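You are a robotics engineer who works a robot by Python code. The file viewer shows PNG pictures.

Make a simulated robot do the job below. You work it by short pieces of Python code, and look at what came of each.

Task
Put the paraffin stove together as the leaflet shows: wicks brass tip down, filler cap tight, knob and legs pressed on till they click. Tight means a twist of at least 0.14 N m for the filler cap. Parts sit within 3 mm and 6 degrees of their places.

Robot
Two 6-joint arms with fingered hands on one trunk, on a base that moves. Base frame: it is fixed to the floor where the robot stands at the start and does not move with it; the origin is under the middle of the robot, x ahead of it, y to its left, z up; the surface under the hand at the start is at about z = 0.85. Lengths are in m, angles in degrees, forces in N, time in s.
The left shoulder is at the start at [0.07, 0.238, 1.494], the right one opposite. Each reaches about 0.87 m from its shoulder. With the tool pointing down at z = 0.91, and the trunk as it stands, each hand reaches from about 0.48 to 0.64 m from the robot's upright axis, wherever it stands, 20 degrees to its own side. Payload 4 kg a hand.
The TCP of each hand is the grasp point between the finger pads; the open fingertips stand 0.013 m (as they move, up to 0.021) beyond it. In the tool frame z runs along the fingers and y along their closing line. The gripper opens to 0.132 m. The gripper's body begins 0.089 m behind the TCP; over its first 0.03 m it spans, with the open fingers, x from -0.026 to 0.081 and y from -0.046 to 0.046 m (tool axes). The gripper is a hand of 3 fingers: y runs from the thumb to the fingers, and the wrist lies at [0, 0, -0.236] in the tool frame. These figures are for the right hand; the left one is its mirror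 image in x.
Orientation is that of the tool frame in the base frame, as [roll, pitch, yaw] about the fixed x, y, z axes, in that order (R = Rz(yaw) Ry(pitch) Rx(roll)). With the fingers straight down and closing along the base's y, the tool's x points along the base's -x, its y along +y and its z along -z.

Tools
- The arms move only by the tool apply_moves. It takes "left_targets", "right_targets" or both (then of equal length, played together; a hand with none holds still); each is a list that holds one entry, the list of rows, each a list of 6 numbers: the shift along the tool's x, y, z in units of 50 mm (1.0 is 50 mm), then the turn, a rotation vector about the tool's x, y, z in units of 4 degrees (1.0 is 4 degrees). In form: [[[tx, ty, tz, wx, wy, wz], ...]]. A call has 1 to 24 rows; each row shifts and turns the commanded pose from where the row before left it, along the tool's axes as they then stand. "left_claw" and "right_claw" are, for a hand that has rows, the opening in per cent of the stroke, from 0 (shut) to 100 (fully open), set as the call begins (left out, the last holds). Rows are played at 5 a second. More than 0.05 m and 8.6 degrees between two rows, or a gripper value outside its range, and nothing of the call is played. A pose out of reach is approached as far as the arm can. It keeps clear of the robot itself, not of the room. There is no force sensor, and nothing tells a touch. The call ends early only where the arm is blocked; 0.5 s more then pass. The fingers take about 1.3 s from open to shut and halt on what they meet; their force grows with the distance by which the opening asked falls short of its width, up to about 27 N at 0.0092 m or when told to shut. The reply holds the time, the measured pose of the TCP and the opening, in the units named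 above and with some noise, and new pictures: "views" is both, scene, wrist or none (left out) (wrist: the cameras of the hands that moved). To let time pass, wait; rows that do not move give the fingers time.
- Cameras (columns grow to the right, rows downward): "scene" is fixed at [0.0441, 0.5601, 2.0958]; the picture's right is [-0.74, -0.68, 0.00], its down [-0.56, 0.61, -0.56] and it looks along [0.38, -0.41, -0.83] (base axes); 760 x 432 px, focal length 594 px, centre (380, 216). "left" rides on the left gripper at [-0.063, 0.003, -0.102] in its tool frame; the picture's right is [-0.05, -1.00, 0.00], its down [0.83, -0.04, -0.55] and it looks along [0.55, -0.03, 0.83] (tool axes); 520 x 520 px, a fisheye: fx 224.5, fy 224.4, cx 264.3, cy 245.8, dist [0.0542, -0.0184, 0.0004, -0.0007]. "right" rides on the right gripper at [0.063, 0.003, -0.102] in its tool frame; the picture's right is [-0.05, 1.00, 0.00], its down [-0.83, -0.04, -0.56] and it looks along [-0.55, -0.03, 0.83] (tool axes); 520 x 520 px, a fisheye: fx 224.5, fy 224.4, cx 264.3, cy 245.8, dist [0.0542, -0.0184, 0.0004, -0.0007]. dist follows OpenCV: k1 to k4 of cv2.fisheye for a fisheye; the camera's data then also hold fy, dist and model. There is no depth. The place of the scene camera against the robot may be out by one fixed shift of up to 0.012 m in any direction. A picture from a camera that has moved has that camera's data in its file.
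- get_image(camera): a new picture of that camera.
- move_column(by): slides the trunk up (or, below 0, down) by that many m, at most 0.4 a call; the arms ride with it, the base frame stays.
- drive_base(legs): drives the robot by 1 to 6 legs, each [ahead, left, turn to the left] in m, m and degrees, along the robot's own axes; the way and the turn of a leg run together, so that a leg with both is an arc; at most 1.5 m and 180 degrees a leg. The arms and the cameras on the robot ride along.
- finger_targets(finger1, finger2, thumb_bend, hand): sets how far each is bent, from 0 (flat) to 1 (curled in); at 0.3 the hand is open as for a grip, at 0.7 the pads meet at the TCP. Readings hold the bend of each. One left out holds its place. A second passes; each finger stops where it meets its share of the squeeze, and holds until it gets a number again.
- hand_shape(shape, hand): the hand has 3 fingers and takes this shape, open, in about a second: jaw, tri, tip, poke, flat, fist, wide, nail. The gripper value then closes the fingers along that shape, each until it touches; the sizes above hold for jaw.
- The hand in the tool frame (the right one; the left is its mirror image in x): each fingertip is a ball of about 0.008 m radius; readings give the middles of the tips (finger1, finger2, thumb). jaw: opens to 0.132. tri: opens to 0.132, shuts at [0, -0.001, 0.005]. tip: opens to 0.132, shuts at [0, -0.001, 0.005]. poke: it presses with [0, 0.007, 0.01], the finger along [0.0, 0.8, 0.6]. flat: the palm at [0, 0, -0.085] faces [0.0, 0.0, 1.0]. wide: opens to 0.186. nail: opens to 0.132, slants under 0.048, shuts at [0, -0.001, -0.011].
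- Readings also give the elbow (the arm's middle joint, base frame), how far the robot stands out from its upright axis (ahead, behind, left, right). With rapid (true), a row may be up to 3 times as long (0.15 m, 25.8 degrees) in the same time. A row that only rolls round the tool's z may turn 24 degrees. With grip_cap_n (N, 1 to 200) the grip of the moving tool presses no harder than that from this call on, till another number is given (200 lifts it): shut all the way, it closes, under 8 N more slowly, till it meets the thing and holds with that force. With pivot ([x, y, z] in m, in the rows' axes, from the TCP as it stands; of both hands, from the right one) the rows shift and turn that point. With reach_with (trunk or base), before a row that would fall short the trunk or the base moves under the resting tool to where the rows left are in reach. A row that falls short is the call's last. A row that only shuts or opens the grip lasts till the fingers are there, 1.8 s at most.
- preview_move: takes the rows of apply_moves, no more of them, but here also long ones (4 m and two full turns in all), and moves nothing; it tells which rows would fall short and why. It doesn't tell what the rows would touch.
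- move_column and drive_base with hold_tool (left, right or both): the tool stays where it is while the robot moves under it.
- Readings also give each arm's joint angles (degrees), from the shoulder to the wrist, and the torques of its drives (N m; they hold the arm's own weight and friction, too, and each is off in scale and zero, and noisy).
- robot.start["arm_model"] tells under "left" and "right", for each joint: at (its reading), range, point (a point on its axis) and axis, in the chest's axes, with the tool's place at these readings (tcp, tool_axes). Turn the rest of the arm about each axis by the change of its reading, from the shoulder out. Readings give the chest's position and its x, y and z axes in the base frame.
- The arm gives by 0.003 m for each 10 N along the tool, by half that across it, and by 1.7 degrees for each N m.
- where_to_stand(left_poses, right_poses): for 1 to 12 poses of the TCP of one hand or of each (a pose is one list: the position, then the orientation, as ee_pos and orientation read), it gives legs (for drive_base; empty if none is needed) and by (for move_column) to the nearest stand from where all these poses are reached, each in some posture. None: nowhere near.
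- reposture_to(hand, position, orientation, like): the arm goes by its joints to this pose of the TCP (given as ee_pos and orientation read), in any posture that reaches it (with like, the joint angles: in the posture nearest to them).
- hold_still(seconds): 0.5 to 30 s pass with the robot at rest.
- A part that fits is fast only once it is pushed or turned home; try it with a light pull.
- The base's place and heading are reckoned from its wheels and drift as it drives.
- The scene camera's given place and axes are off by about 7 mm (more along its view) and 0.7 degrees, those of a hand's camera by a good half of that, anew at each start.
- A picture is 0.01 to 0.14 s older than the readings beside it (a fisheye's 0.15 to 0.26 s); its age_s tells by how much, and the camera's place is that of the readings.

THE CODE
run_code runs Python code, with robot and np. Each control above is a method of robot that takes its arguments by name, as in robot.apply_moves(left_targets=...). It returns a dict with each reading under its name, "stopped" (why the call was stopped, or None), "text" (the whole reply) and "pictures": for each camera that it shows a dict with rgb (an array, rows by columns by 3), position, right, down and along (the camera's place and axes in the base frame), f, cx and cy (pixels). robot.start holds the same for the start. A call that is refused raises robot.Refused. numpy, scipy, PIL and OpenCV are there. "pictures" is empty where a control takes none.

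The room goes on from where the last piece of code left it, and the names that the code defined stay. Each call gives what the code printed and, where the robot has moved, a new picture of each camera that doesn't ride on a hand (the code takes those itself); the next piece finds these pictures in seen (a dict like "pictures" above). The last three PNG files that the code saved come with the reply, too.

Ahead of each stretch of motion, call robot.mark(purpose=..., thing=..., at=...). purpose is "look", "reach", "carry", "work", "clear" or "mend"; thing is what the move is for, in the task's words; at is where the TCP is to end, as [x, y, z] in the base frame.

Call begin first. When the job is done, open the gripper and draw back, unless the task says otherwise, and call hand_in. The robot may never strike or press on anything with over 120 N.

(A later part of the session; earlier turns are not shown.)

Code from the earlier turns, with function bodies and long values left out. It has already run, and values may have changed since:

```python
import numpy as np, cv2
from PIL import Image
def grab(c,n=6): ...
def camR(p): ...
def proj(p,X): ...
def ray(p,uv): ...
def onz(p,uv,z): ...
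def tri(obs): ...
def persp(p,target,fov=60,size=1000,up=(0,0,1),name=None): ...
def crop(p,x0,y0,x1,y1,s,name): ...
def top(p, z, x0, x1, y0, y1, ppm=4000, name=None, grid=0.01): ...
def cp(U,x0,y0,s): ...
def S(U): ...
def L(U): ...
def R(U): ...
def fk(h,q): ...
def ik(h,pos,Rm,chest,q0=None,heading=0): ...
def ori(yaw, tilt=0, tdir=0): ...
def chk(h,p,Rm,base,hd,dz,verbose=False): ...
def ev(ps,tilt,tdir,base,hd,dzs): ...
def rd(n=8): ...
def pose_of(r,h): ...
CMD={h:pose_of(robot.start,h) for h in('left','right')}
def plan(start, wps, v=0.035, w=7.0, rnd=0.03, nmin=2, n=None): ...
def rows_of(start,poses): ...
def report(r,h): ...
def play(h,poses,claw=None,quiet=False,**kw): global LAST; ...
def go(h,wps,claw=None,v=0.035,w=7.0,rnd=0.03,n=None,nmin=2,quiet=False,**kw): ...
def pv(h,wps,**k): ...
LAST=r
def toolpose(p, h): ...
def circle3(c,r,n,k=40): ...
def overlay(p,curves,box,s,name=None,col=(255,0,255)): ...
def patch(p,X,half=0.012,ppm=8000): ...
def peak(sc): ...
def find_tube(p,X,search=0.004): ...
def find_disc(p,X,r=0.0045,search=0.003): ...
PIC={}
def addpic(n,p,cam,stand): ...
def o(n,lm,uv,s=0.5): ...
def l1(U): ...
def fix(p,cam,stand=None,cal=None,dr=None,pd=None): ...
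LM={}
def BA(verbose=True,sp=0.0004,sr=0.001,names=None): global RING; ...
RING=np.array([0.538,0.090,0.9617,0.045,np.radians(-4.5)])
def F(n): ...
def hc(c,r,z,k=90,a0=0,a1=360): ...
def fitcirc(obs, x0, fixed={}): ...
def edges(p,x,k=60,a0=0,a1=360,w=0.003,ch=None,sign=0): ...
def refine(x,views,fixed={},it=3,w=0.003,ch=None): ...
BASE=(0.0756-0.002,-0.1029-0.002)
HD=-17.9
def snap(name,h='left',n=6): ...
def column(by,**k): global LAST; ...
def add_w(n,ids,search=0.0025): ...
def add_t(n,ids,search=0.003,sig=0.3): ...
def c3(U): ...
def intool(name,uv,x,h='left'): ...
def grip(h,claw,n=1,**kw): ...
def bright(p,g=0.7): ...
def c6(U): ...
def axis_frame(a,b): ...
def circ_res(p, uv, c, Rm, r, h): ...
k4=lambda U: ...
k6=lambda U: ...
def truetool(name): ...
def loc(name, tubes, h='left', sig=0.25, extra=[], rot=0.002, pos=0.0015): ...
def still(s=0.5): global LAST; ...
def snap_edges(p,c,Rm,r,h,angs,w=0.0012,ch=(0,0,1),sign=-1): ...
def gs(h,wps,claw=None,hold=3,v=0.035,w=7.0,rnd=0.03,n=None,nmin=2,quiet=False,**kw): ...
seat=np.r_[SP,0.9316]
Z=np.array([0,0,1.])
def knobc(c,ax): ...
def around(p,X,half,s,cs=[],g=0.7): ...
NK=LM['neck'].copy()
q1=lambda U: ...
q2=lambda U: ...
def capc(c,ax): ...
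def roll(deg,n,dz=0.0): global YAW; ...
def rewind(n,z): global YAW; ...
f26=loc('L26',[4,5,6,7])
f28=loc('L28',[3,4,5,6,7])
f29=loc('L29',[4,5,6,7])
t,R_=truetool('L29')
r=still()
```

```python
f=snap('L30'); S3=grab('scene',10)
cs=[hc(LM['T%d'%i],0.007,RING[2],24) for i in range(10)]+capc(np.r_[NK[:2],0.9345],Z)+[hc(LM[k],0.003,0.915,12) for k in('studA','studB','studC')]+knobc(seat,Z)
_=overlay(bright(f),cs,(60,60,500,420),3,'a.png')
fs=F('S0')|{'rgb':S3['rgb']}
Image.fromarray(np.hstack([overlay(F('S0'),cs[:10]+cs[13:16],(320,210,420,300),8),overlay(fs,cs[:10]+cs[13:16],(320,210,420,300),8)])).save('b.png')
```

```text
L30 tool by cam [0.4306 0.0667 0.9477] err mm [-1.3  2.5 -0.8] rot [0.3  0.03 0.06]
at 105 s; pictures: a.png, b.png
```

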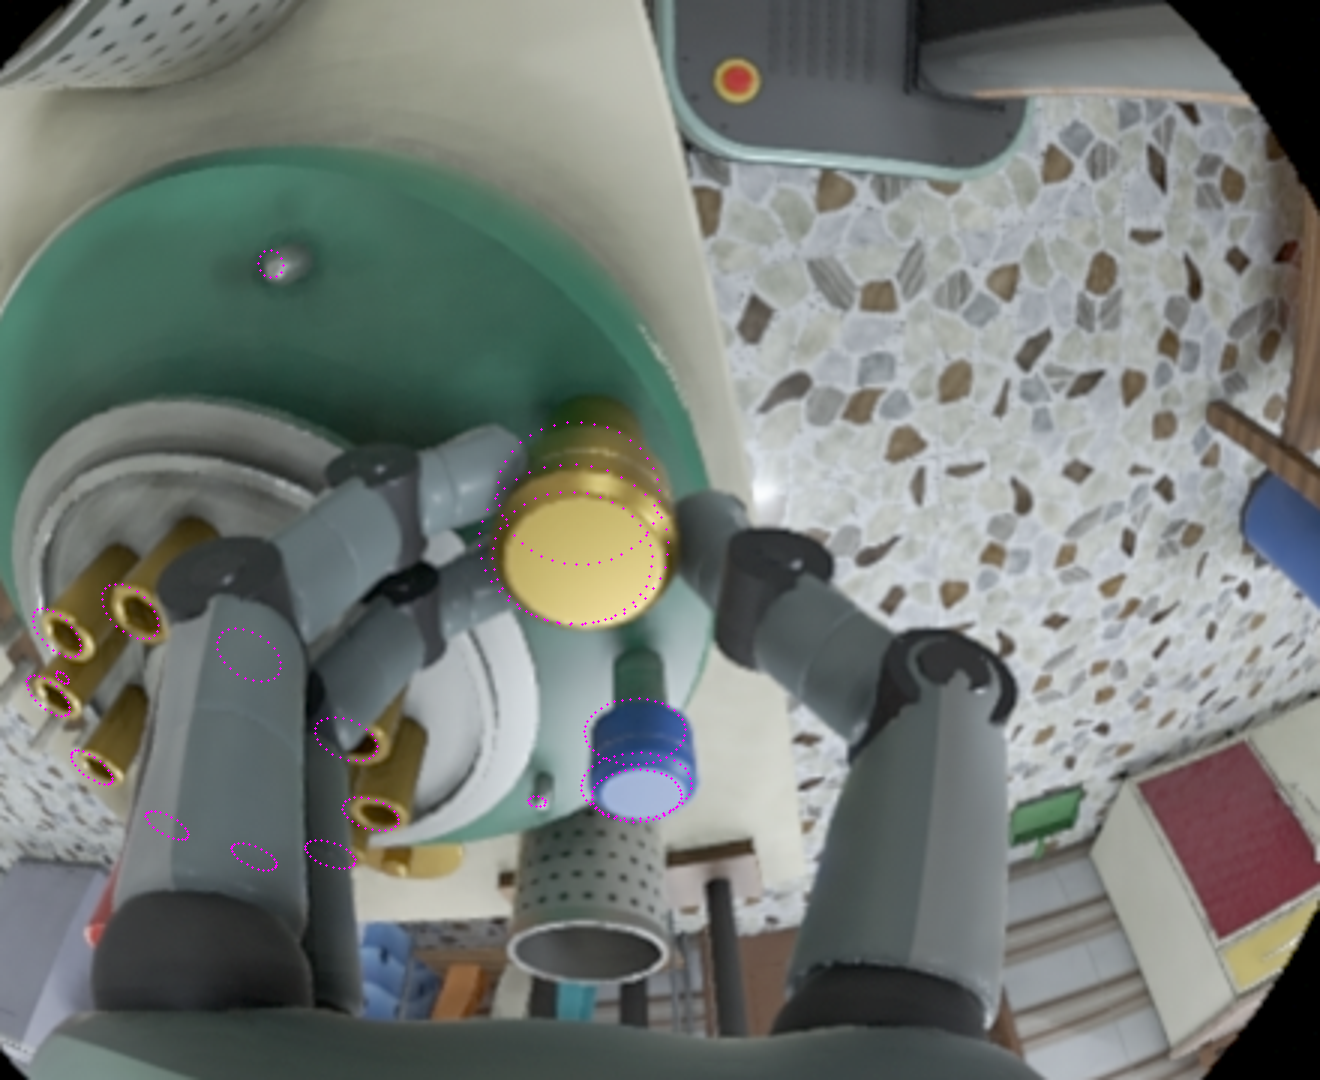

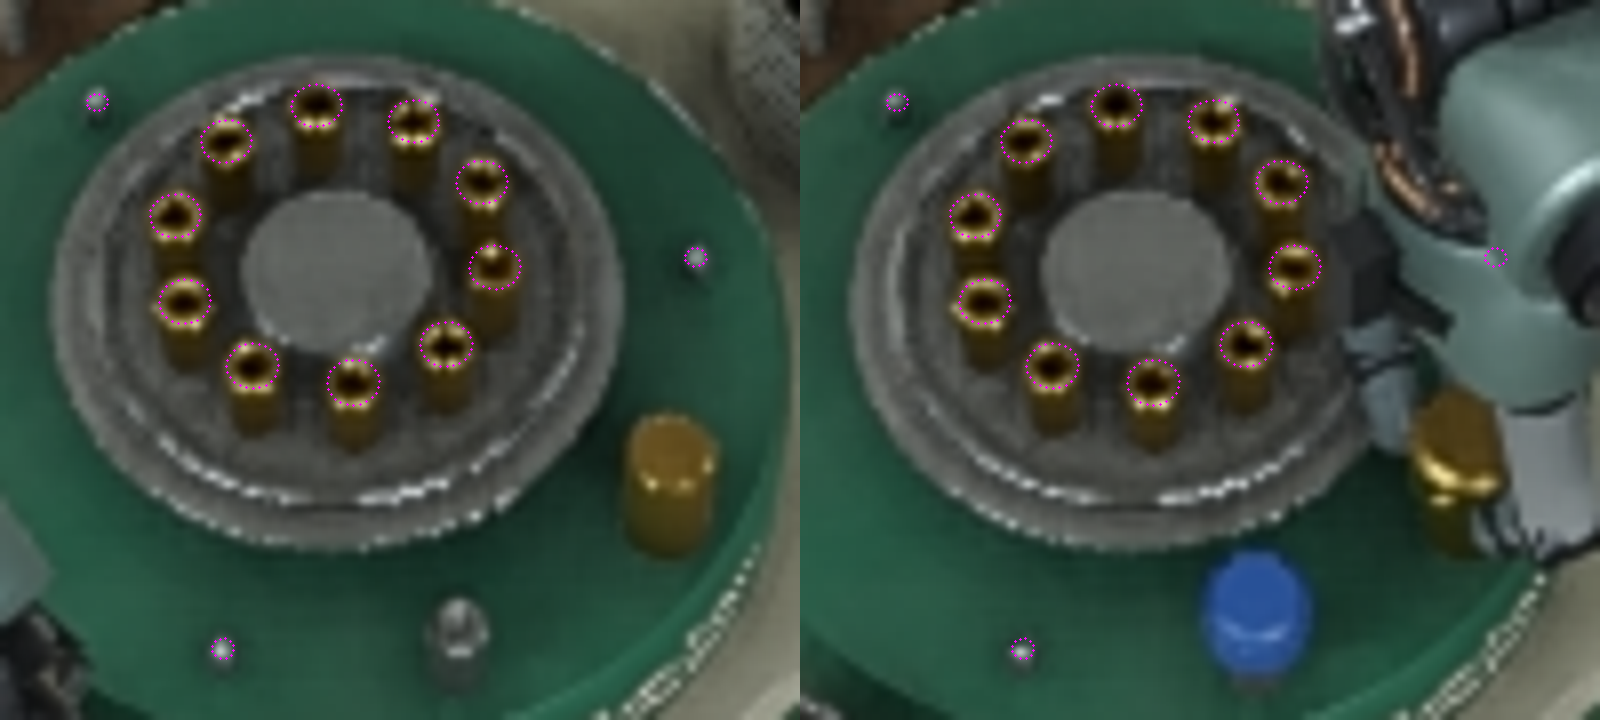

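```python
r=roll(10,2)
r=still(); print(r['left_joint torques'],r['left_fingertips'],r['left_joint angles'])
```

```text
left t 106.1 pos [0.434  0.0661 0.9482] err mm [ 2.1  1.9 -0.3] rot [ 0.1 -0.1  0.3] w 0.0245 stop None
   yaw 58.19999999999999 q7 -9.1 tq [0.12, -0.92, 0.15, 4.59, 1.31, -1.05, -0.3] [[-0.0115, 0.0199, 0.0048], [0.0122, 0.0174, 0.0052], [-0.0002, -0.0221, 0.0039]]
[-0.24, -0.84, 0.22, 4.96, 1.41, -1.03, -0.26] [[-0.0115, 0.0199, 0.0048], [0.0115, 0.016, 0.0054], [-0.0002, -0.0221, 0.0039]] [-24.0, 9.4, 0.0, 118.7, 8.4, -94.3, -9.3]
at 107 s; pictures: scene
```

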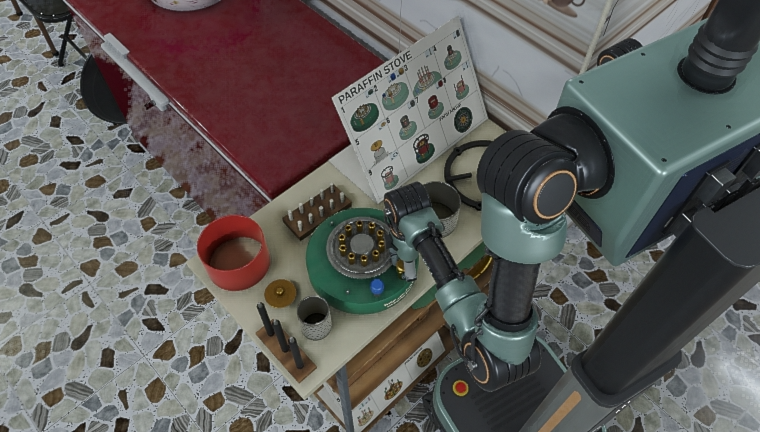

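```python
def wori(yaw,t=6): return ori(yaw,t,yaw-180)
GP=np.array([-0.006,0.0,0.0045])   # pinch point in the tool frame
def fingers(d,d2=None):
    d2=d if d2 is None else d2; pts=[]
    for x,y,sg in((-0.012,d,1),(0.012,d2,1),(0,d,-1)):
        a=np.array([x,sg*y,0.0048]);b=np.array([x,sg*(y+0.009),-0.018]);c=np.array([x,sg*(y+0.021),-0.046])
        for s in np.linspace(0,1,7): pts.append([*(a+(b-a)*s),0.0083+0.002*s**3])
        for s in np.linspace(0.2,1,4): pts.append([*(b+(c-b)*s),0.0105])
    return np.array(pts)
def clear(tcp,R_,tops,ds=((0.0153,None),(0.011,0.007))):
    m=1
    for d,d2 in ds:
        Fp=fingers(d,d2); Pw=tcp+Fp[:,:3]@R_.T
        for T in tops:
            h=np.maximum(np.linalg.norm(Pw[:,:2]-T[:2],axis=1)-0.0045,0); v=np.maximum(Pw[:,2]-T[2],0)
            m=min(m,(np.hypot(h,v)-Fp[:,3]).min())
    return m
Wp=[LM['W%d'%i] for i in range(10)]; Tp=[LM['T%d'%i] for i in range(10)]
worder=[4,9,3,8,2,7,1,6,0,5]
yaws=list(range(140,221,10))
print('pick clearance mm',yaws)
for k,i in enumerate(worder):
    print(i,[round(clear(Wp[i]-[0,0,0.007]-wori(y)@GP,wori(y),[Wp[j] for j in worder[k+1:]])*1000,1) if k<9 else 99 for y in yaws])
for torder in ([0,1,2,3,9,8,7,6,4,5],[1,2,3,4,8,7,6,0,9,5]):
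  print('place clearance at 4 mm over the seat',torder)
  for k,i in enumerate(torder):
    print(i,[round(clear(np.r_[Tp[i][:2],0.9875+0.004-0.007]-wori(y)@GP,wori(y),[np.r_[Tp[j][:2],0.9875] for j in torder[:k]])*1000,1) if k else 99 for y in yaws])
for dz in (0,-0.02):
  for y in (155,180,200):
    R_=wori(y); print(dz,y,[round(chk('left',p-R_@GP,R_,BASE,HD,dz)[0],1) for p in (Wp[9]-[0,0,.007],Wp[5]-[0,0,.007],Wp[4]-[0,0,.007],np.r_[Tp[5][:2],1.04],np.r_[Tp[7][:2],1.04],np.r_[Tp[9][:2],1.04])])
```

```text
pick clearance mm [140, 150, 160, 170, 180, 190, 200, 210, 220]
4 [np.float64(12.9), np.float64(9.3), np.float64(5.7), np.float64(2.5), np.float64(-0.1), np.float64(-1.4), np.float64(-1.2), np.float64(0.6), np.float64(3.4)]
9 [np.float64(12.7), np.float64(9.2), np.float64(5.7), np.float64(2.6), np.float64(0.1), np.float64(-1.1), np.float64(-0.8), np.float64(1.0), np.float64(3.8)]
3 [np.float64(12.8), np.float64(9.3), np.float64(5.8), np.float64(2.7), np.float64(0.3), np.float64(-0.9), np.float64(-0.6), np.float64(1.2), np.float64(3.9)]
8 [np.float64(12.7), np.float64(9.1), np.float64(5.6), np.float64(2.4), np.float64(-0.1), np.float64(-1.4), np.float64(-1.0), np.float64(0.8), np.float64(3.7)]
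2 [np.float64(12.7), np.float64(9.1), np.float64(5.6), np.float64(2.4), np.float64(-0.0), np.float64(-1.3), np.float64(-0.9), np.float64(1.0), np.float64(3.8)]
7 [np.float64(13.0), np.float64(9.4), np.float64(5.9), np.float64(2.7), np.float64(0.3), np.float64(-1.0), np.float64(-0.7), np.float64(1.1), np.float64(3.9)]
1 [np.float64(12.8), np.float64(9.2), np.float64(5.7), np.float64(2.5), np.float64(0.1), np.float64(-1.2), np.float64(-0.8), np.float64(1.0), np.float64(3.8)]
6 [np.float64(12.5), np.float64(8.9), np.float64(5.4), np.float64(2.2), np.float64(-0.2), np.float64(-1.4), np.float64(-1.0), np.float64(0.8), np.float64(3.7)]
0 [np.float64(15.1), np.float64(17.6), np.float64(19.9), np.float64(21.9), np.float64(24.1), np.float64(26.3), np.float64(28.4), np.float64(25.9), np.float64(22.6)]
5 [99, 99, 99, 99, 99, 99, 99, 99, 99]
place clearance at 4 mm over the seat [0, 1, 2, 3, 9, 8, 7, 6, 4, 5]
0 [99, 99, 99, 99, 99, 99, 99, 99, 99]
1 [np.float64(15.7), np.float64(12.9), np.float64(10.0), np.float64(6.8), np.float64(3.7), np.float64(0.7), np.float64(-1.7), np.float64(-3.0), np.float64(-2.9)]
2 [np.float64(11.6), np.float64(13.7), np.float64(15.9), np.float64(17.3), np.float64(14.6), np.float64(11.8), np.float64(8.7), np.float64(5.6), np.float64(2.5)]
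3 [np.float64(3.7), np.float64(6.2), np.float64(8.1), np.float64(10.3), np.float64(12.4), np.float64(14.6), np.float64(16.7), np.float64(16.2), np.float64(13.5)]
9 [np.float64(0.3), np.float64(1.4), np.float64(-0.8), np.float64(-2.3), np.float64(-2.6), np.float64(-1.4), np.float64(0.8), np.float64(3.1), np.float64(5.8)]
8 [np.float64(-2.6), np.float64(-2.0), np.float64(-0.2), np.float64(2.2), np.float64(4.7), np.float64(6.9), np.float64(9.0), np.float64(11.1), np.float64(13.3)]
7 [np.float64(3.7), np.float64(6.2), np.float64(8.1), np.float64(10.3), np.float64(12.4), np.float64(14.6), np.float64(16.7), np.float64(16.2), np.float64(13.5)]
6 [np.float64(11.6), np.float64(13.7), np.float64(15.9), np.float64(17.3), np.float64(14.6), np.float64(11.8), np.float64(8.7), np.float64(5.6), np.float64(2.5)]
4 [np.float64(-2.6), np.float64(-2.0), np.float64(-0.2), np.float64(2.2), np.float64(4.7), np.float64(6.9), np.float64(9.0), np.float64(11.1), np.float64(13.3)]
5 [np.float64(0.3), np.float64(1.4), np.float64(-0.8), np.float64(-2.3), np.float64(-2.6), np.float64(-1.4), np.float64(-1.7), np.float64(-3.0), np.float64(-2.9)]
place clearance at 4 mm over the seat [1, 2, 3, 4, 8, 7, 6, 0, 9, 5]
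1 [99, 99, 99, 99, 99, 99, 99, 99, 99]
2 [np.float64(11.6), np.float64(13.7), np.float64(15.9), np.float64(17.3), np.float64(14.6), np.float64(11.8), np.float64(8.7), np.float64(5.6), np.float64(2.5)]
3 [np.float64(3.7), np.float64(6.2), np.float64(8.1), np.float64(10.3), np.float64(12.4), np.float64(14.6), np.float64(16.7), np.float64(16.2), np.float64(13.5)]
4 [np.float64(-2.6), np.float64(-2.0), np.float64(-0.2), np.float64(2.2), np.float64(4.7), np.float64(6.9), np.float64(9.0), np.float64(11.1), np.float64(13.3)]
8 [np.float64(33.7), np.float64(37.2), np.float64(37.9), np.float64(37.8), np.float64(38.6), np.float64(40.4), np.float64(43.0), np.float64(45.7), np.float64(48.3)]
7 [np.float64(3.7), np.float64(6.2), np.float64(8.1), np.float64(10.3), np.float64(12.4), np.float64(14.6), np.float64(16.7), np.float64(16.2), np.float64(13.5)]
6 [np.float64(11.6), np.float64(13.7), np.float64(15.9), np.float64(17.3), np.float64(14.6), np.float64(11.8), np.float64(8.7), np.float64(5.6), np.float64(2.5)]
0 [np.float64(-8.3), np.float64(-8.3), np.float64(-6.1), np.float64(-2.2), np.float64(2.1), np.float64(0.5), np.float64(-1.5), np.float64(-2.6), np.float64(-2.2)]
9 [np.float64(-3.1), np.float64(-2.7), np.float64(-1.0), np.float64(-2.3), np.float64(-2.6), np.float64(-1.4), np.float64(0.8), np.float64(-0.1), np.float64(-2.6)]
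5 [np.float64(0.3), np.float64(1.4), np.float64(-0.8), np.float64(-2.3), np.float64(-2.6), np.float64(-1.4), np.float64(-1.7), np.float64(-3.0), np.float64(-2.9)]
0 155 [np.float64(17.8), np.float64(22.2), np.float64(36.0), np.float64(15.6), np.float64(8.4), np.float64(10.0)]
0 180 [np.float64(20.0), np.float64(22.3), np.float64(37.4), np.float64(13.0), np.float64(6.8), np.float64(8.2)]
0 200 [np.float64(19.1), np.float64(19.9), np.float64(36.9), np.float64(9.6), np.float64(5.1), np.float64(6.4)]
-0.02 155 [np.float64(25.5), np.float64(29.1), np.float64(38.3), np.float64(13.0), np.float64(4.9), np.float64(6.8)]
-0.02 180 [np.float64(27.3), np.float64(27.8), np.float64(37.8), np.float64(10.2), np.float64(3.0), np.float64(4.8)]
-0.02 200 [np.float64(26.5), np.float64(26.8), np.float64(37.0), np.float64(6.3), np.float64(1.2), np.float64(2.9)]
at 107 s; pictures: none, as the robot has not moved
```

```python
robot.mark(purpose='clear',thing='filler cap',at=[NK[0],NK[1],1.0])
r=play('left',[(CMD['left'][0]+[0,0,0.001],CMD['left'][1]),(CMD['left'][0]+[0,0,0.003],CMD['left'][1]),(CMD['left'][0]+[0,0,0.004],CMD['left'][1])],claw=32)
def rebase(h='left',g=0.7,t=None):
    p=pose_of(LAST,h)[0] if t is None else t
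    CMD[h]=(CMD[h][0]+g*(p-CMD[h][0]),CMD[h][1])
Rw=wori(152)
def wtarget(i,R_,dep=0.007): return LM['W%d'%i]*[1,1,0]+[0,0,0.9013-dep]-R_@GP
tg=wtarget(4,Rw)
robot.mark(purpose='reach',thing='wick',at=tg.tolist())
r=go('left',[([NK[0]+0.003,NK[1],1.005],ori(70)),([0.53,0.085,1.005],ori(110,3,-40))],rnd=0.025,w=8)
r=gs('left',[([0.66,0.115,1.0],Rw),(tg+[0,0,0.045],Rw),(tg+[0,0,0.022],Rw)],claw=11,hold=3)
print(r['left_fingertips'])
f=snap('L31')
t,R_=toolpose(PIC['L31'][0],'left'); tips=[t+R_@np.array(a) for a in LAST['left_fingertips']]
cs=[hc(LM['W%d'%i],0.0045,0.9013,16) for i in range(10)]
_=overlay(bright(f),cs+[circle3(c,0.008,c-f['position']) for c in tips],(150,100,450,330),5,'a.png')
```

```text
left t 108.3 pos [0.4303 0.0646 0.9532] err mm [-1.6  0.4  0.7] rot [ 0.   0.2 -0.1] w 0.043 stop None
left t 110.6 pos [0.5291 0.0857 1.0042] err mm [-0.9  0.7 -0.8] rot [-0.2  0.2 -0.2] w 0.043 stop None
left t 114.2 pos [0.7002 0.1266 0.9201] err mm [-0.4 -0.1 -0. ] rot [-0.  -0.2  0.1] w 0.0145 stop None
[[-0.0114, 0.0147, 0.0052], [0.0116, 0.0145, 0.0051], [-0.0003, -0.0169, 0.0036]]
L31 tool by cam [0.6998 0.1255 0.9205] err mm [-0.7 -1.2  0.3] rot [-0.16 -0.19  0.09]
at 114 s; pictures: scene, a.png
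```

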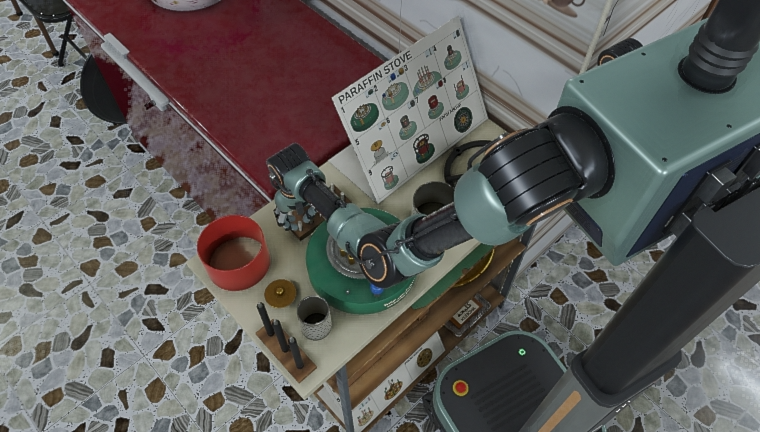

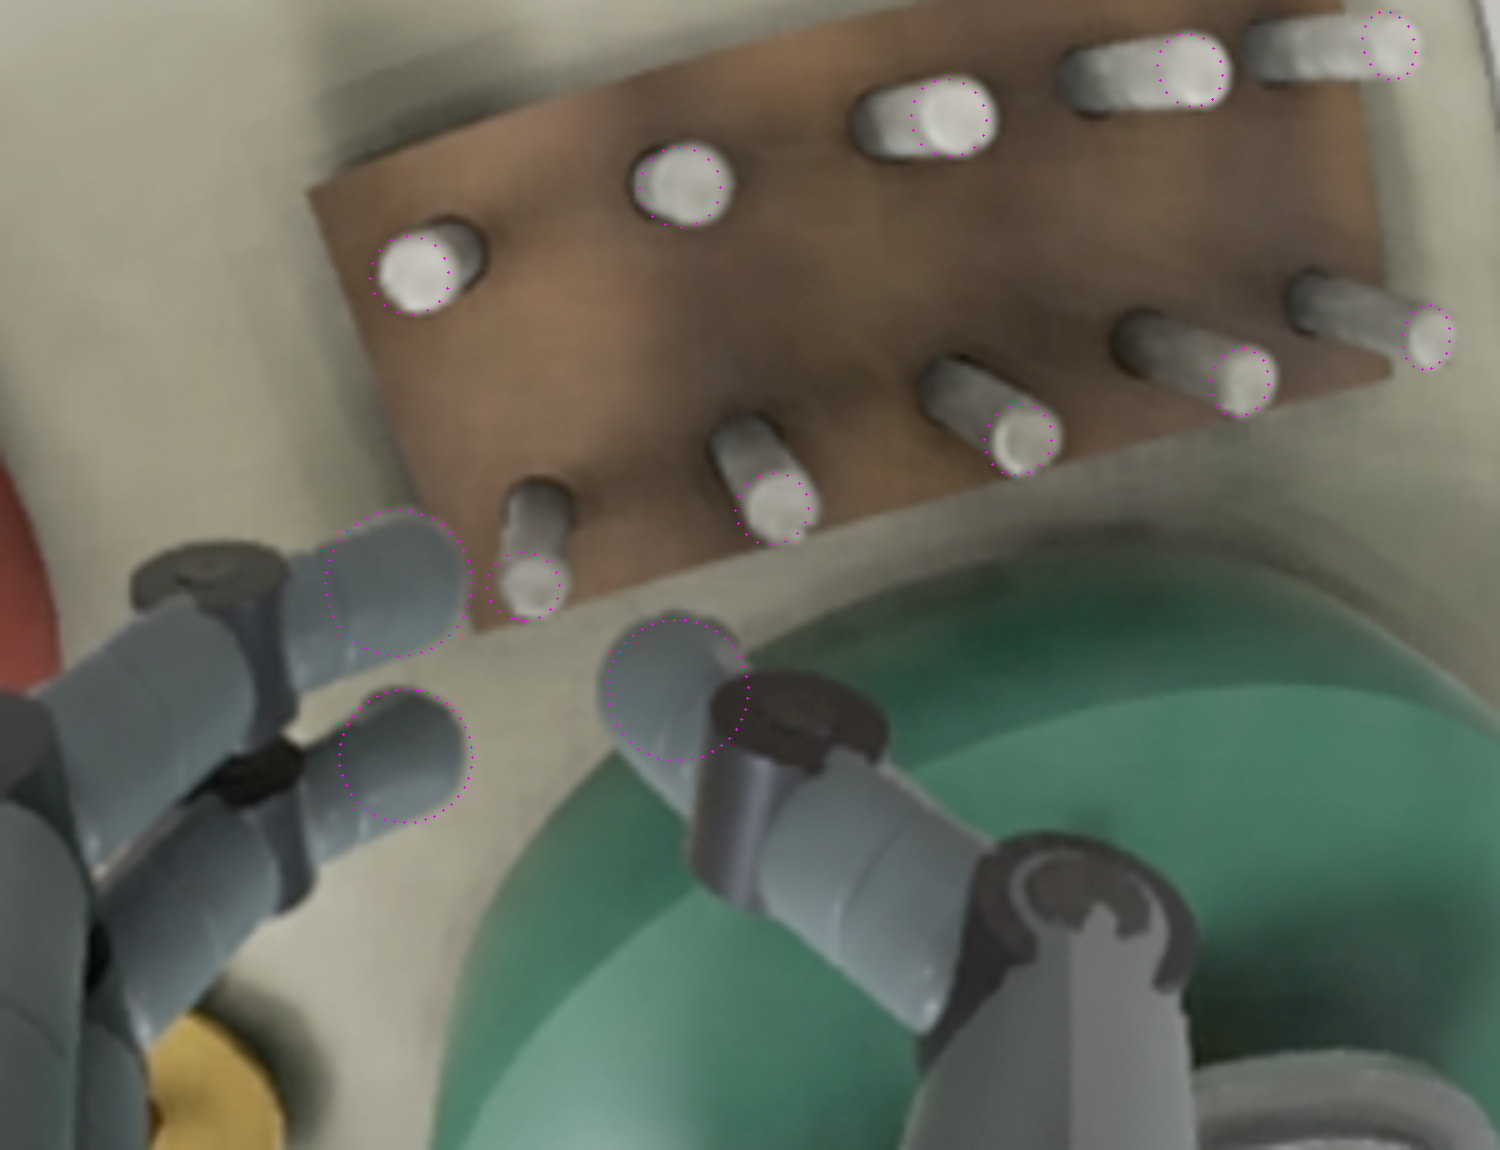

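```python
add_w('L31',range(10))
keep=['S0','L0','R0','L1','L2','L3','L6','L7','L15','L18','L20','L23','L28','L29','L31']
BA(sp=0.0008,sr=0.002,names=keep)
print([np.round(LM['W%d'%i],4).tolist() for i in range(10)])
t,R_=truetool('L31'); print('tool',t,'wick in tool',R_.T@(LM['W4']-t))
rebase(g=1,t=t); GP=np.array([-0.006,-0.0005,0.0045])
r=gs('left',[(wtarget(4,Rw),Rw)],v=0.01,hold=0)
r=grip('left',0,grip_cap_n=8); print(r['left_fingertips'],r['left_bend'])
r=play('left',[CMD['left']]*2); print(r['left_fingertips'],r['left_bend'])
f=snap('L32')
t,R_=toolpose(PIC['L32'][0],'left'); tips=[t+R_@np.array(a) for a in LAST['left_fingertips']]
cs=[hc(LM['W%d'%i],0.0045,0.9013,16) for i in range(10)]
_=overlay(bright(f),cs+[circle3(c,0.008,c-f['position']) for c in tips],(190,150,350,290),9,'a.png')
```

```text
left [ 5.9 -1.1 -3.7] [ 0.08 -0.33 -0.19] sd [0.4 0.5 0.9] [0.1 0.1 0.1]
right [-0.2 -4.2  3.2] [-0.18  0.08 -0.11] sd [1.5 1.7 1.4] [0.2  0.2  0.21]
scene [-3.9  3.4 14.4] [-0.18  0.12  0.09] sd [5.3 5.4 4.4] [0.23 0.23 0.21]
drift {0: array([-0.0017,  0.    ,  0.0037])} ring [ 0.5373  0.0851  0.9623  0.0449 -0.0671] sd [0.38 0.33 0.99 0.1  1.98] tip r 0.0083
{'S0': 0.18, 'L0': 0.16, 'R0': 0.21, 'L1': 0.15, 'L2': 0.17, 'L3': 0.11, 'L6': 0.14, 'L7': 0.13, 'L15': 0.14, 'L18': 0.2, 'L20': 0.21, 'L23': 0.18, 'L28': 0.16, 'L29': 0.25, 'L31': 0.14, 'tips': 0.49}
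{'L0': [0.0, 0.0, 0.1], 'R0': [-0.1, -0.0, -0.3], 'L1': [-0.2, 0.2, -0.1], 'L2': [-0.0, -0.6, 0.6], 'L3': [0.2, -0.2, -0.6], 'L6': [-0.7, 0.3, 0.2], 'L7': [0.3, 0.3, -0.4], 'L15': [-0.4, -0.5, 0.5], 'L18': [0.3, -0.4, 0.7], 'L20': [-0.5, 0.3, -0.5], 'L23': [1.5, -0.3, -0.1], 'L28': [-0.1, 0.5, 0.3], 'L29': [-0.1, -0.6, -0.2], 'L31': [0.2, 0.9, -0.0]}
[[0.6907, -0.0035, 0.9006], [0.6948, 0.0282, 0.9009], [0.6987, 0.06, 0.9008], [0.7028, 0.0917, 0.9013], [0.706, 0.1235, 0.9007], [0.7302, -0.0082, 0.9008], [0.7342, 0.0233, 0.9008], [0.7382, 0.0553, 0.9008], [0.7421, 0.0871, 0.9005], [0.7458, 0.1187, 0.901]]
tool [0.7001 0.1265 0.9205] wick in tool [-0.0044  0.0001  0.0203]
left t 115.5 pos [0.6984 0.1277 0.8982] err mm [-2.2  0.7  0.1] rot [-0.  -0.2  0.1] w 0.0145 stop None
left t 116.6 pos [0.6991 0.1275 0.8966] err mm [-1.5  0.5 -1.5] rot [-0.  -0.2  0.1] w 0.0023 stop None
[[-0.0122, 0.0088, 0.0063], [0.0119, 0.0044, 0.005], [0.0, -0.0091, 0.0032]] [0.69, 0.71, 0.69]
left t 117.1 pos [0.699  0.1274 0.8967] err mm [-1.6  0.4 -1.4] rot [-0.  -0.2  0.1] w 0.0013 stop None
[[-0.0118, 0.0093, 0.0053], [0.012, 0.0021, 0.0025], [-0.0002, -0.0078, 0.0039]] [0.69, 0.73, 0.69]
L32 tool by cam [0.7001 0.1272 0.8983] err mm [-0.5  0.3  0.1] rot [-0.08 -0.1   0.11]
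at 117 s; pictures: scene, a.png
```

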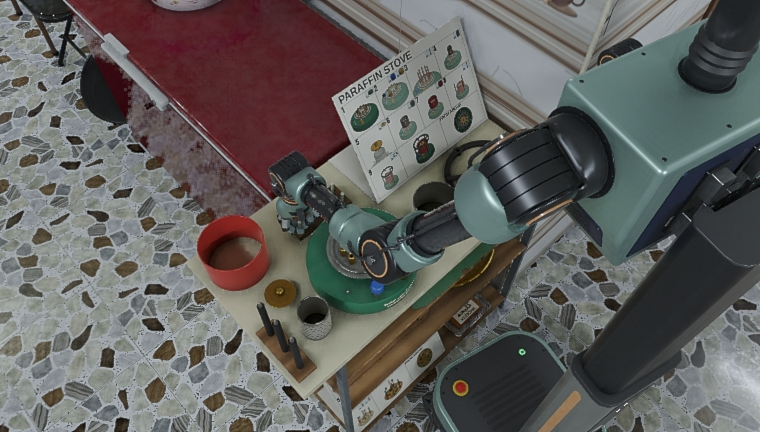

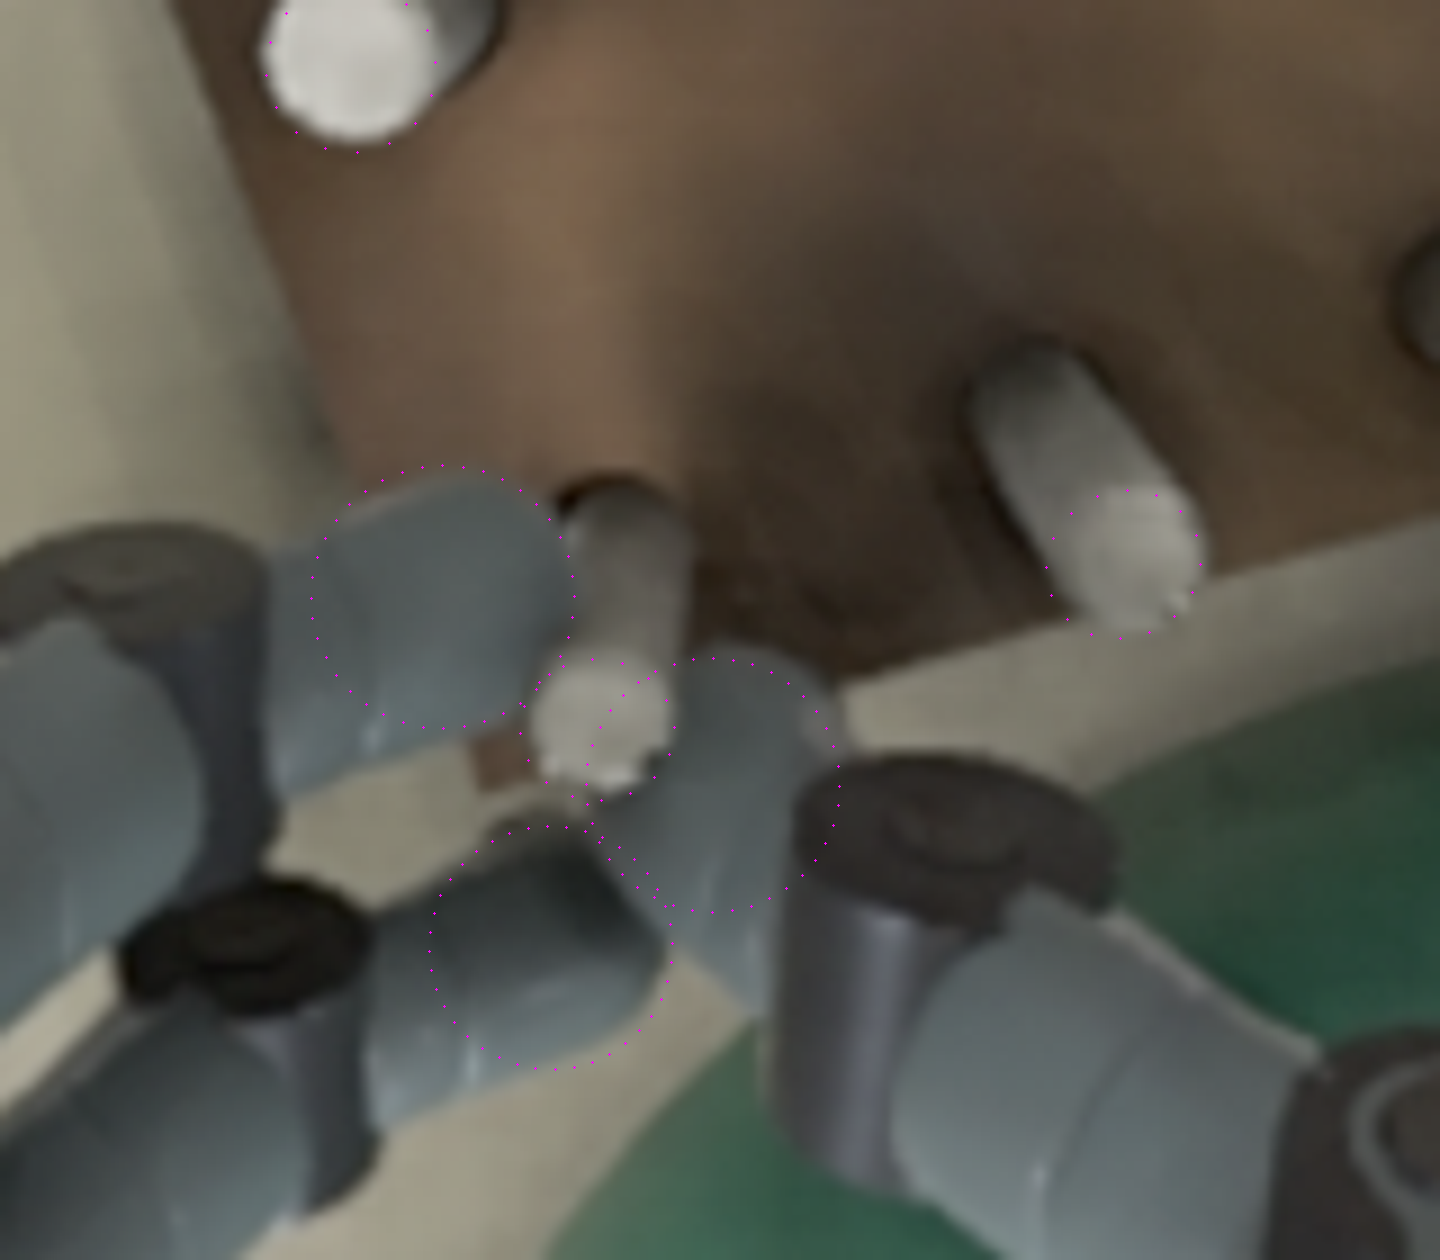

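```python
wt=np.array([0,0,0.043])
T=LM['T0']
robot.mark(purpose='carry',thing='wick',at=(np.r_[T[:2],0.985]-Rw@GP).tolist())
p0=CMD['left'][0].copy()
hov=np.r_[T[:2],T[2]+0.043+0.012]-Rw@GP
r=go('left',[(p0+[0,0,0.024],None)],n=3)
print(r['left_fingertips'])
r=gs('left',[(p0+[0,0,0.06],None),([0.66,0.108,hov[2]+0.004],None),(hov,None)],hold=3,rnd=0.03)
print(r['left_fingertips'])
f=snap('L33')
cs=[hc(LM['T%d'%i],0.007,RING[2],24) for i in range(10)]
_=overlay(bright(f),cs,(150,130,450,380),5,'a.png')
_=overlay(bright(f),[],(220,165,300,255),14,'b.png')
```

```text
left t 118.1 pos [0.699  0.1273 0.9212] err mm [-1.6  0.3 -0.9] rot [-0.  -0.2  0.1] w 0.0013 stop None
[[-0.0118, 0.0093, 0.0053], [0.012, 0.0021, 0.0025], [-0.0002, -0.0078, 0.0039]]
left t 120.5 pos [0.5761 0.0864 1.0208] err mm [-0.6  0.9 -0.4] rot [-0.  -0.2  0.1] w 0.0013 stop None
[[-0.0118, 0.0093, 0.0053], [0.012, 0.0021, 0.0025], [-0.0002, -0.0078, 0.0039]]
L33 tool by cam [0.5758 0.0879 1.0206] err mm [-0.9  2.3 -0.6] rot [-0.11 -0.17 -0.  ]
at 121 s; pictures: scene, a.png, b.png
```

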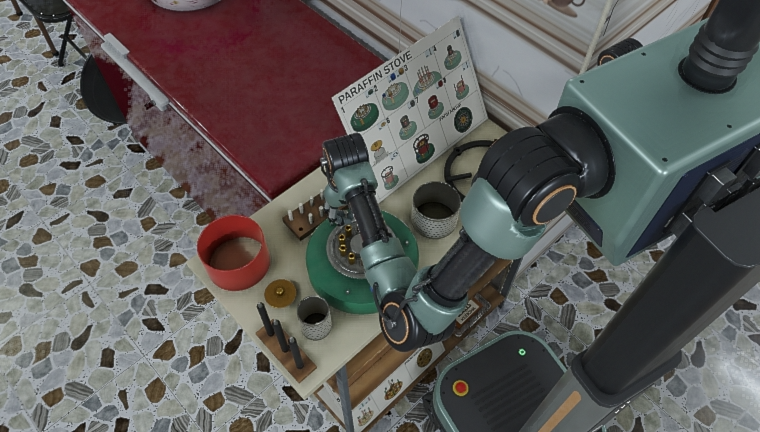

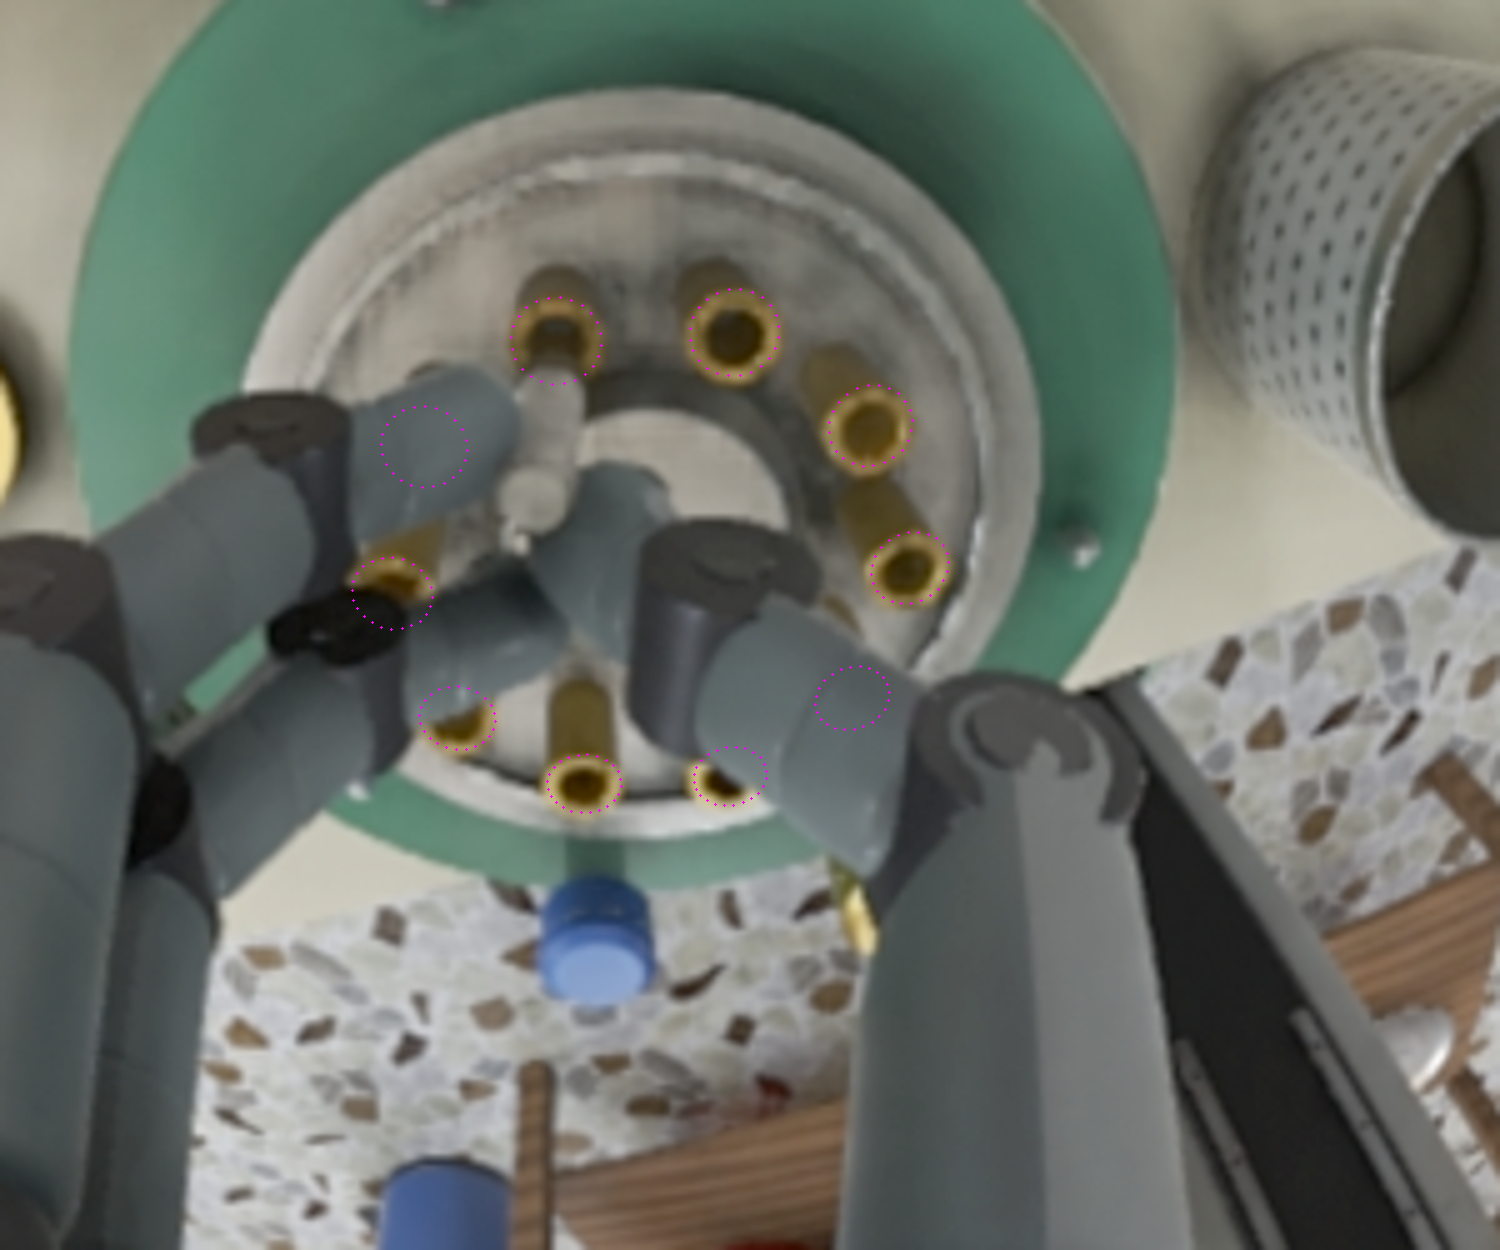

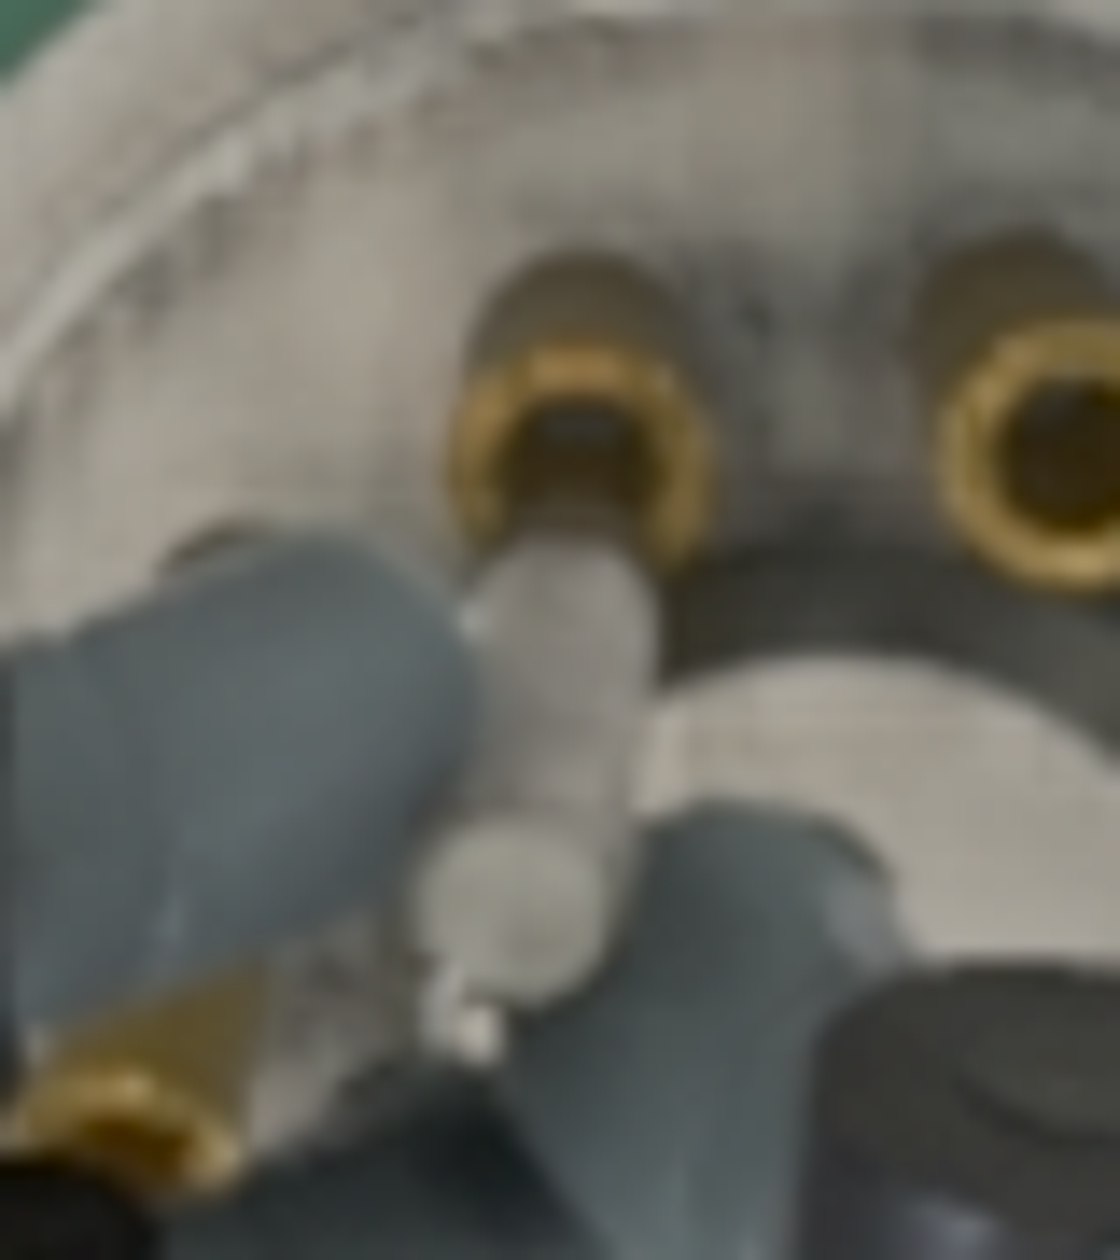

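```python
def find_arc(p,X,r,az,half,search=0.003,ch=2):
    ppm=8000; hh=r+0.003; im,G=patch(p,X,hh+search,ppm); g=im[...,ch].astype(np.float32)
    n=int(hh*ppm); a=np.arange(-n,n+1)/ppm; u,v=np.meshgrid(a,a); rr=np.hypot(u,v); an=np.degrees(np.arctan2(-u,-v))
    wgt=(np.abs((an-az+180)%360-180)<half)
    pos=np.exp(-((rr-r+0.001)/0.0007)**2)*wgt; neg=np.exp(-((rr-r-0.001)/0.0007)**2)*wgt
    T=(pos/pos.sum()-neg/neg.sum()).astype(np.float32)
    sc=cv2.matchTemplate(g,T,cv2.TM_CCORR); i,j=peak(sc); return G[i+n,j+n],float(sc[i,j])
LW=0.034; LT=0.050; ZTOP=0.0065
def wick_pose(name,show=None):
    p=F(name); t,R_=truetool(name); g=t+R_@GP; X=g+[0,0,ZTOP]
    az=np.degrees(np.arctan2(*(p['position']-X)[[1,0]]))
    A,s1=find_arc(p,X,0.0045,az+180,180,0.002); B,s2=find_arc(p,A-[0,0,LW],0.0045,az-10,70,0.004)
    ax=(B-A)/np.linalg.norm(B-A); tip=A+ax*LT
    print(name,'top',A,'in tool',np.round(R_.T@(A-t)*1000,1),'white end off mm',np.round((B-A)[:2]*1000,1),'scores',round(s1),round(s2),'tip',tip)
    return A,B,tip
def wick_img(name,A,B,tip,ti,s=8):
    p=F(name); return overlay(bright(p),[hc(A,0.0045,A[2],20),hc(B,0.0045,B[2],20),tip[None],hc(LM['T%d'%ti],0.007,RING[2],24)],(225,170,295,250),s)
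f=loc('L33',[9,8,7,4])
A,B,tip=wick_pose('L33'); print('tube',LM['T0'],'diff mm',np.round((tip-LM['T0'])*1000,1))
Image.fromarray(wick_img('L33',A,B,tip,0,14)).save('b.png')
S4=grab('scene',10); fs=F('S0')|{'rgb':S4['rgb']}
Image.fromarray(np.hstack([around(fs,B,22,14),around(fs,B,22,14,[A[None],B[None],tip[None]])])).save('a.png')
```

```text
L33 pose fix mm [ 0.7 -0.4  0.3] deg [-0.01 -0.    0.04] res px [0.17 0.02 0.13 0.07]
L33 top [0.5822 0.0846 1.0236] in tool [-6.5  0.1 -2. ] white end off mm [ 0.  -2.3] scores 25 51 tip [0.5822 0.0813 0.9737]
tube [0.5822 0.0821 0.9623] diff mm [-0.  -0.8 11.4]
at 121 s; pictures: b.png, a.png
```

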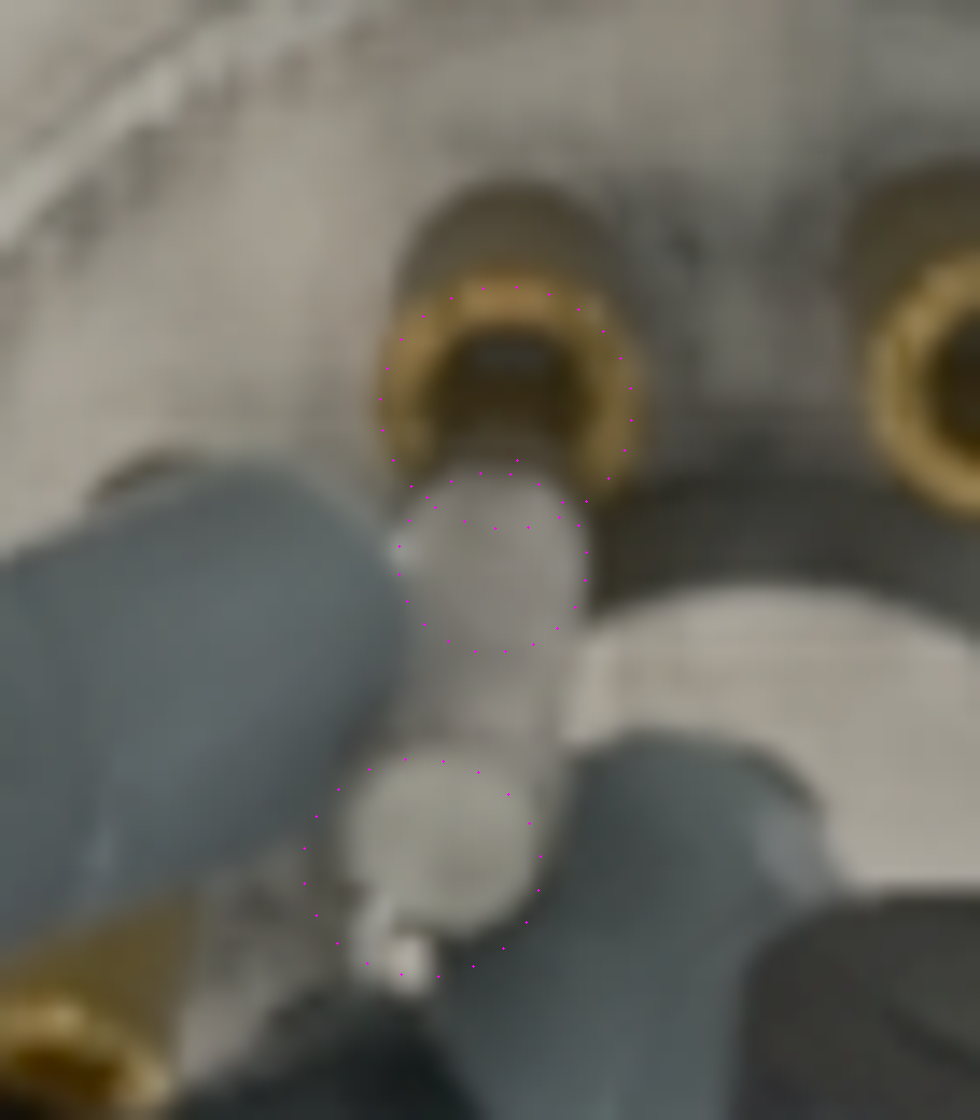

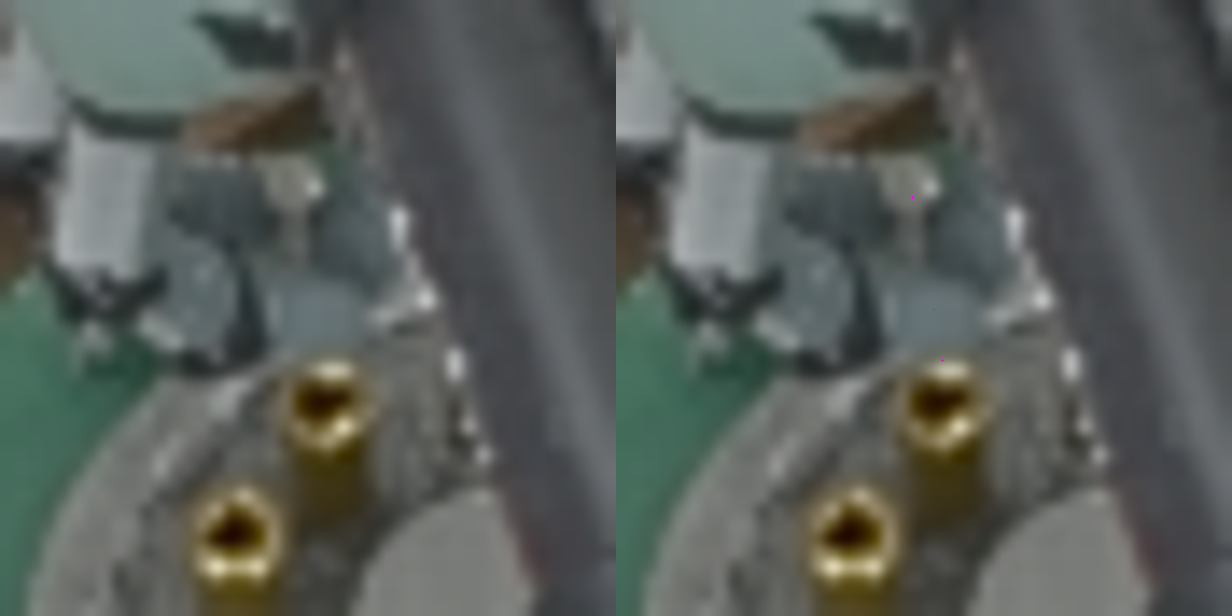

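```python
p0=CMD['left'][0].copy(); d=np.array([0.0002,0.0005,0])
r=gs('left',[(p0+d+[0,0,-0.006],None),(p0+d+[0,0,-0.029],None)],v=0.008,rnd=0.002,hold=3)
print(r['left_fingertips'],r['left_joint torques'])
snap('L34'); f=loc('L34',[9,8,7,4])
Image.fromarray(np.hstack([overlay(bright(F('L33')),[],(225,170,295,250),10),overlay(bright(f),[hc(LM['T0'],0.007,RING[2],24)],(225,170,295,250),10)])).save('b.png')
```

```text
left t 122.2 pos [0.5752 0.0861 0.9914] err mm [-1.7  0.1 -0.8] rot [-0.  -0.2  0.1] w 0.0009 stop None
[[-0.0118, 0.0093, 0.0053], [0.012, 0.0021, 0.0025], [0.0005, -0.0098, 0.0032]] [6.24, 4.97, 0.16, 5.4, -0.02, 0.05, 0.0]
L34 tool by cam [0.576  0.0864 0.9927] err mm [-0.9  0.4  0.5] rot [-0.08 -0.11  0.12]
L34 pose fix mm [-0.4  0.6 -0.8] deg [-0.04 -0.    0.05] res px [0.78 0.14 0.23 0.29]
at 122 s; pictures: scene, b.png
```

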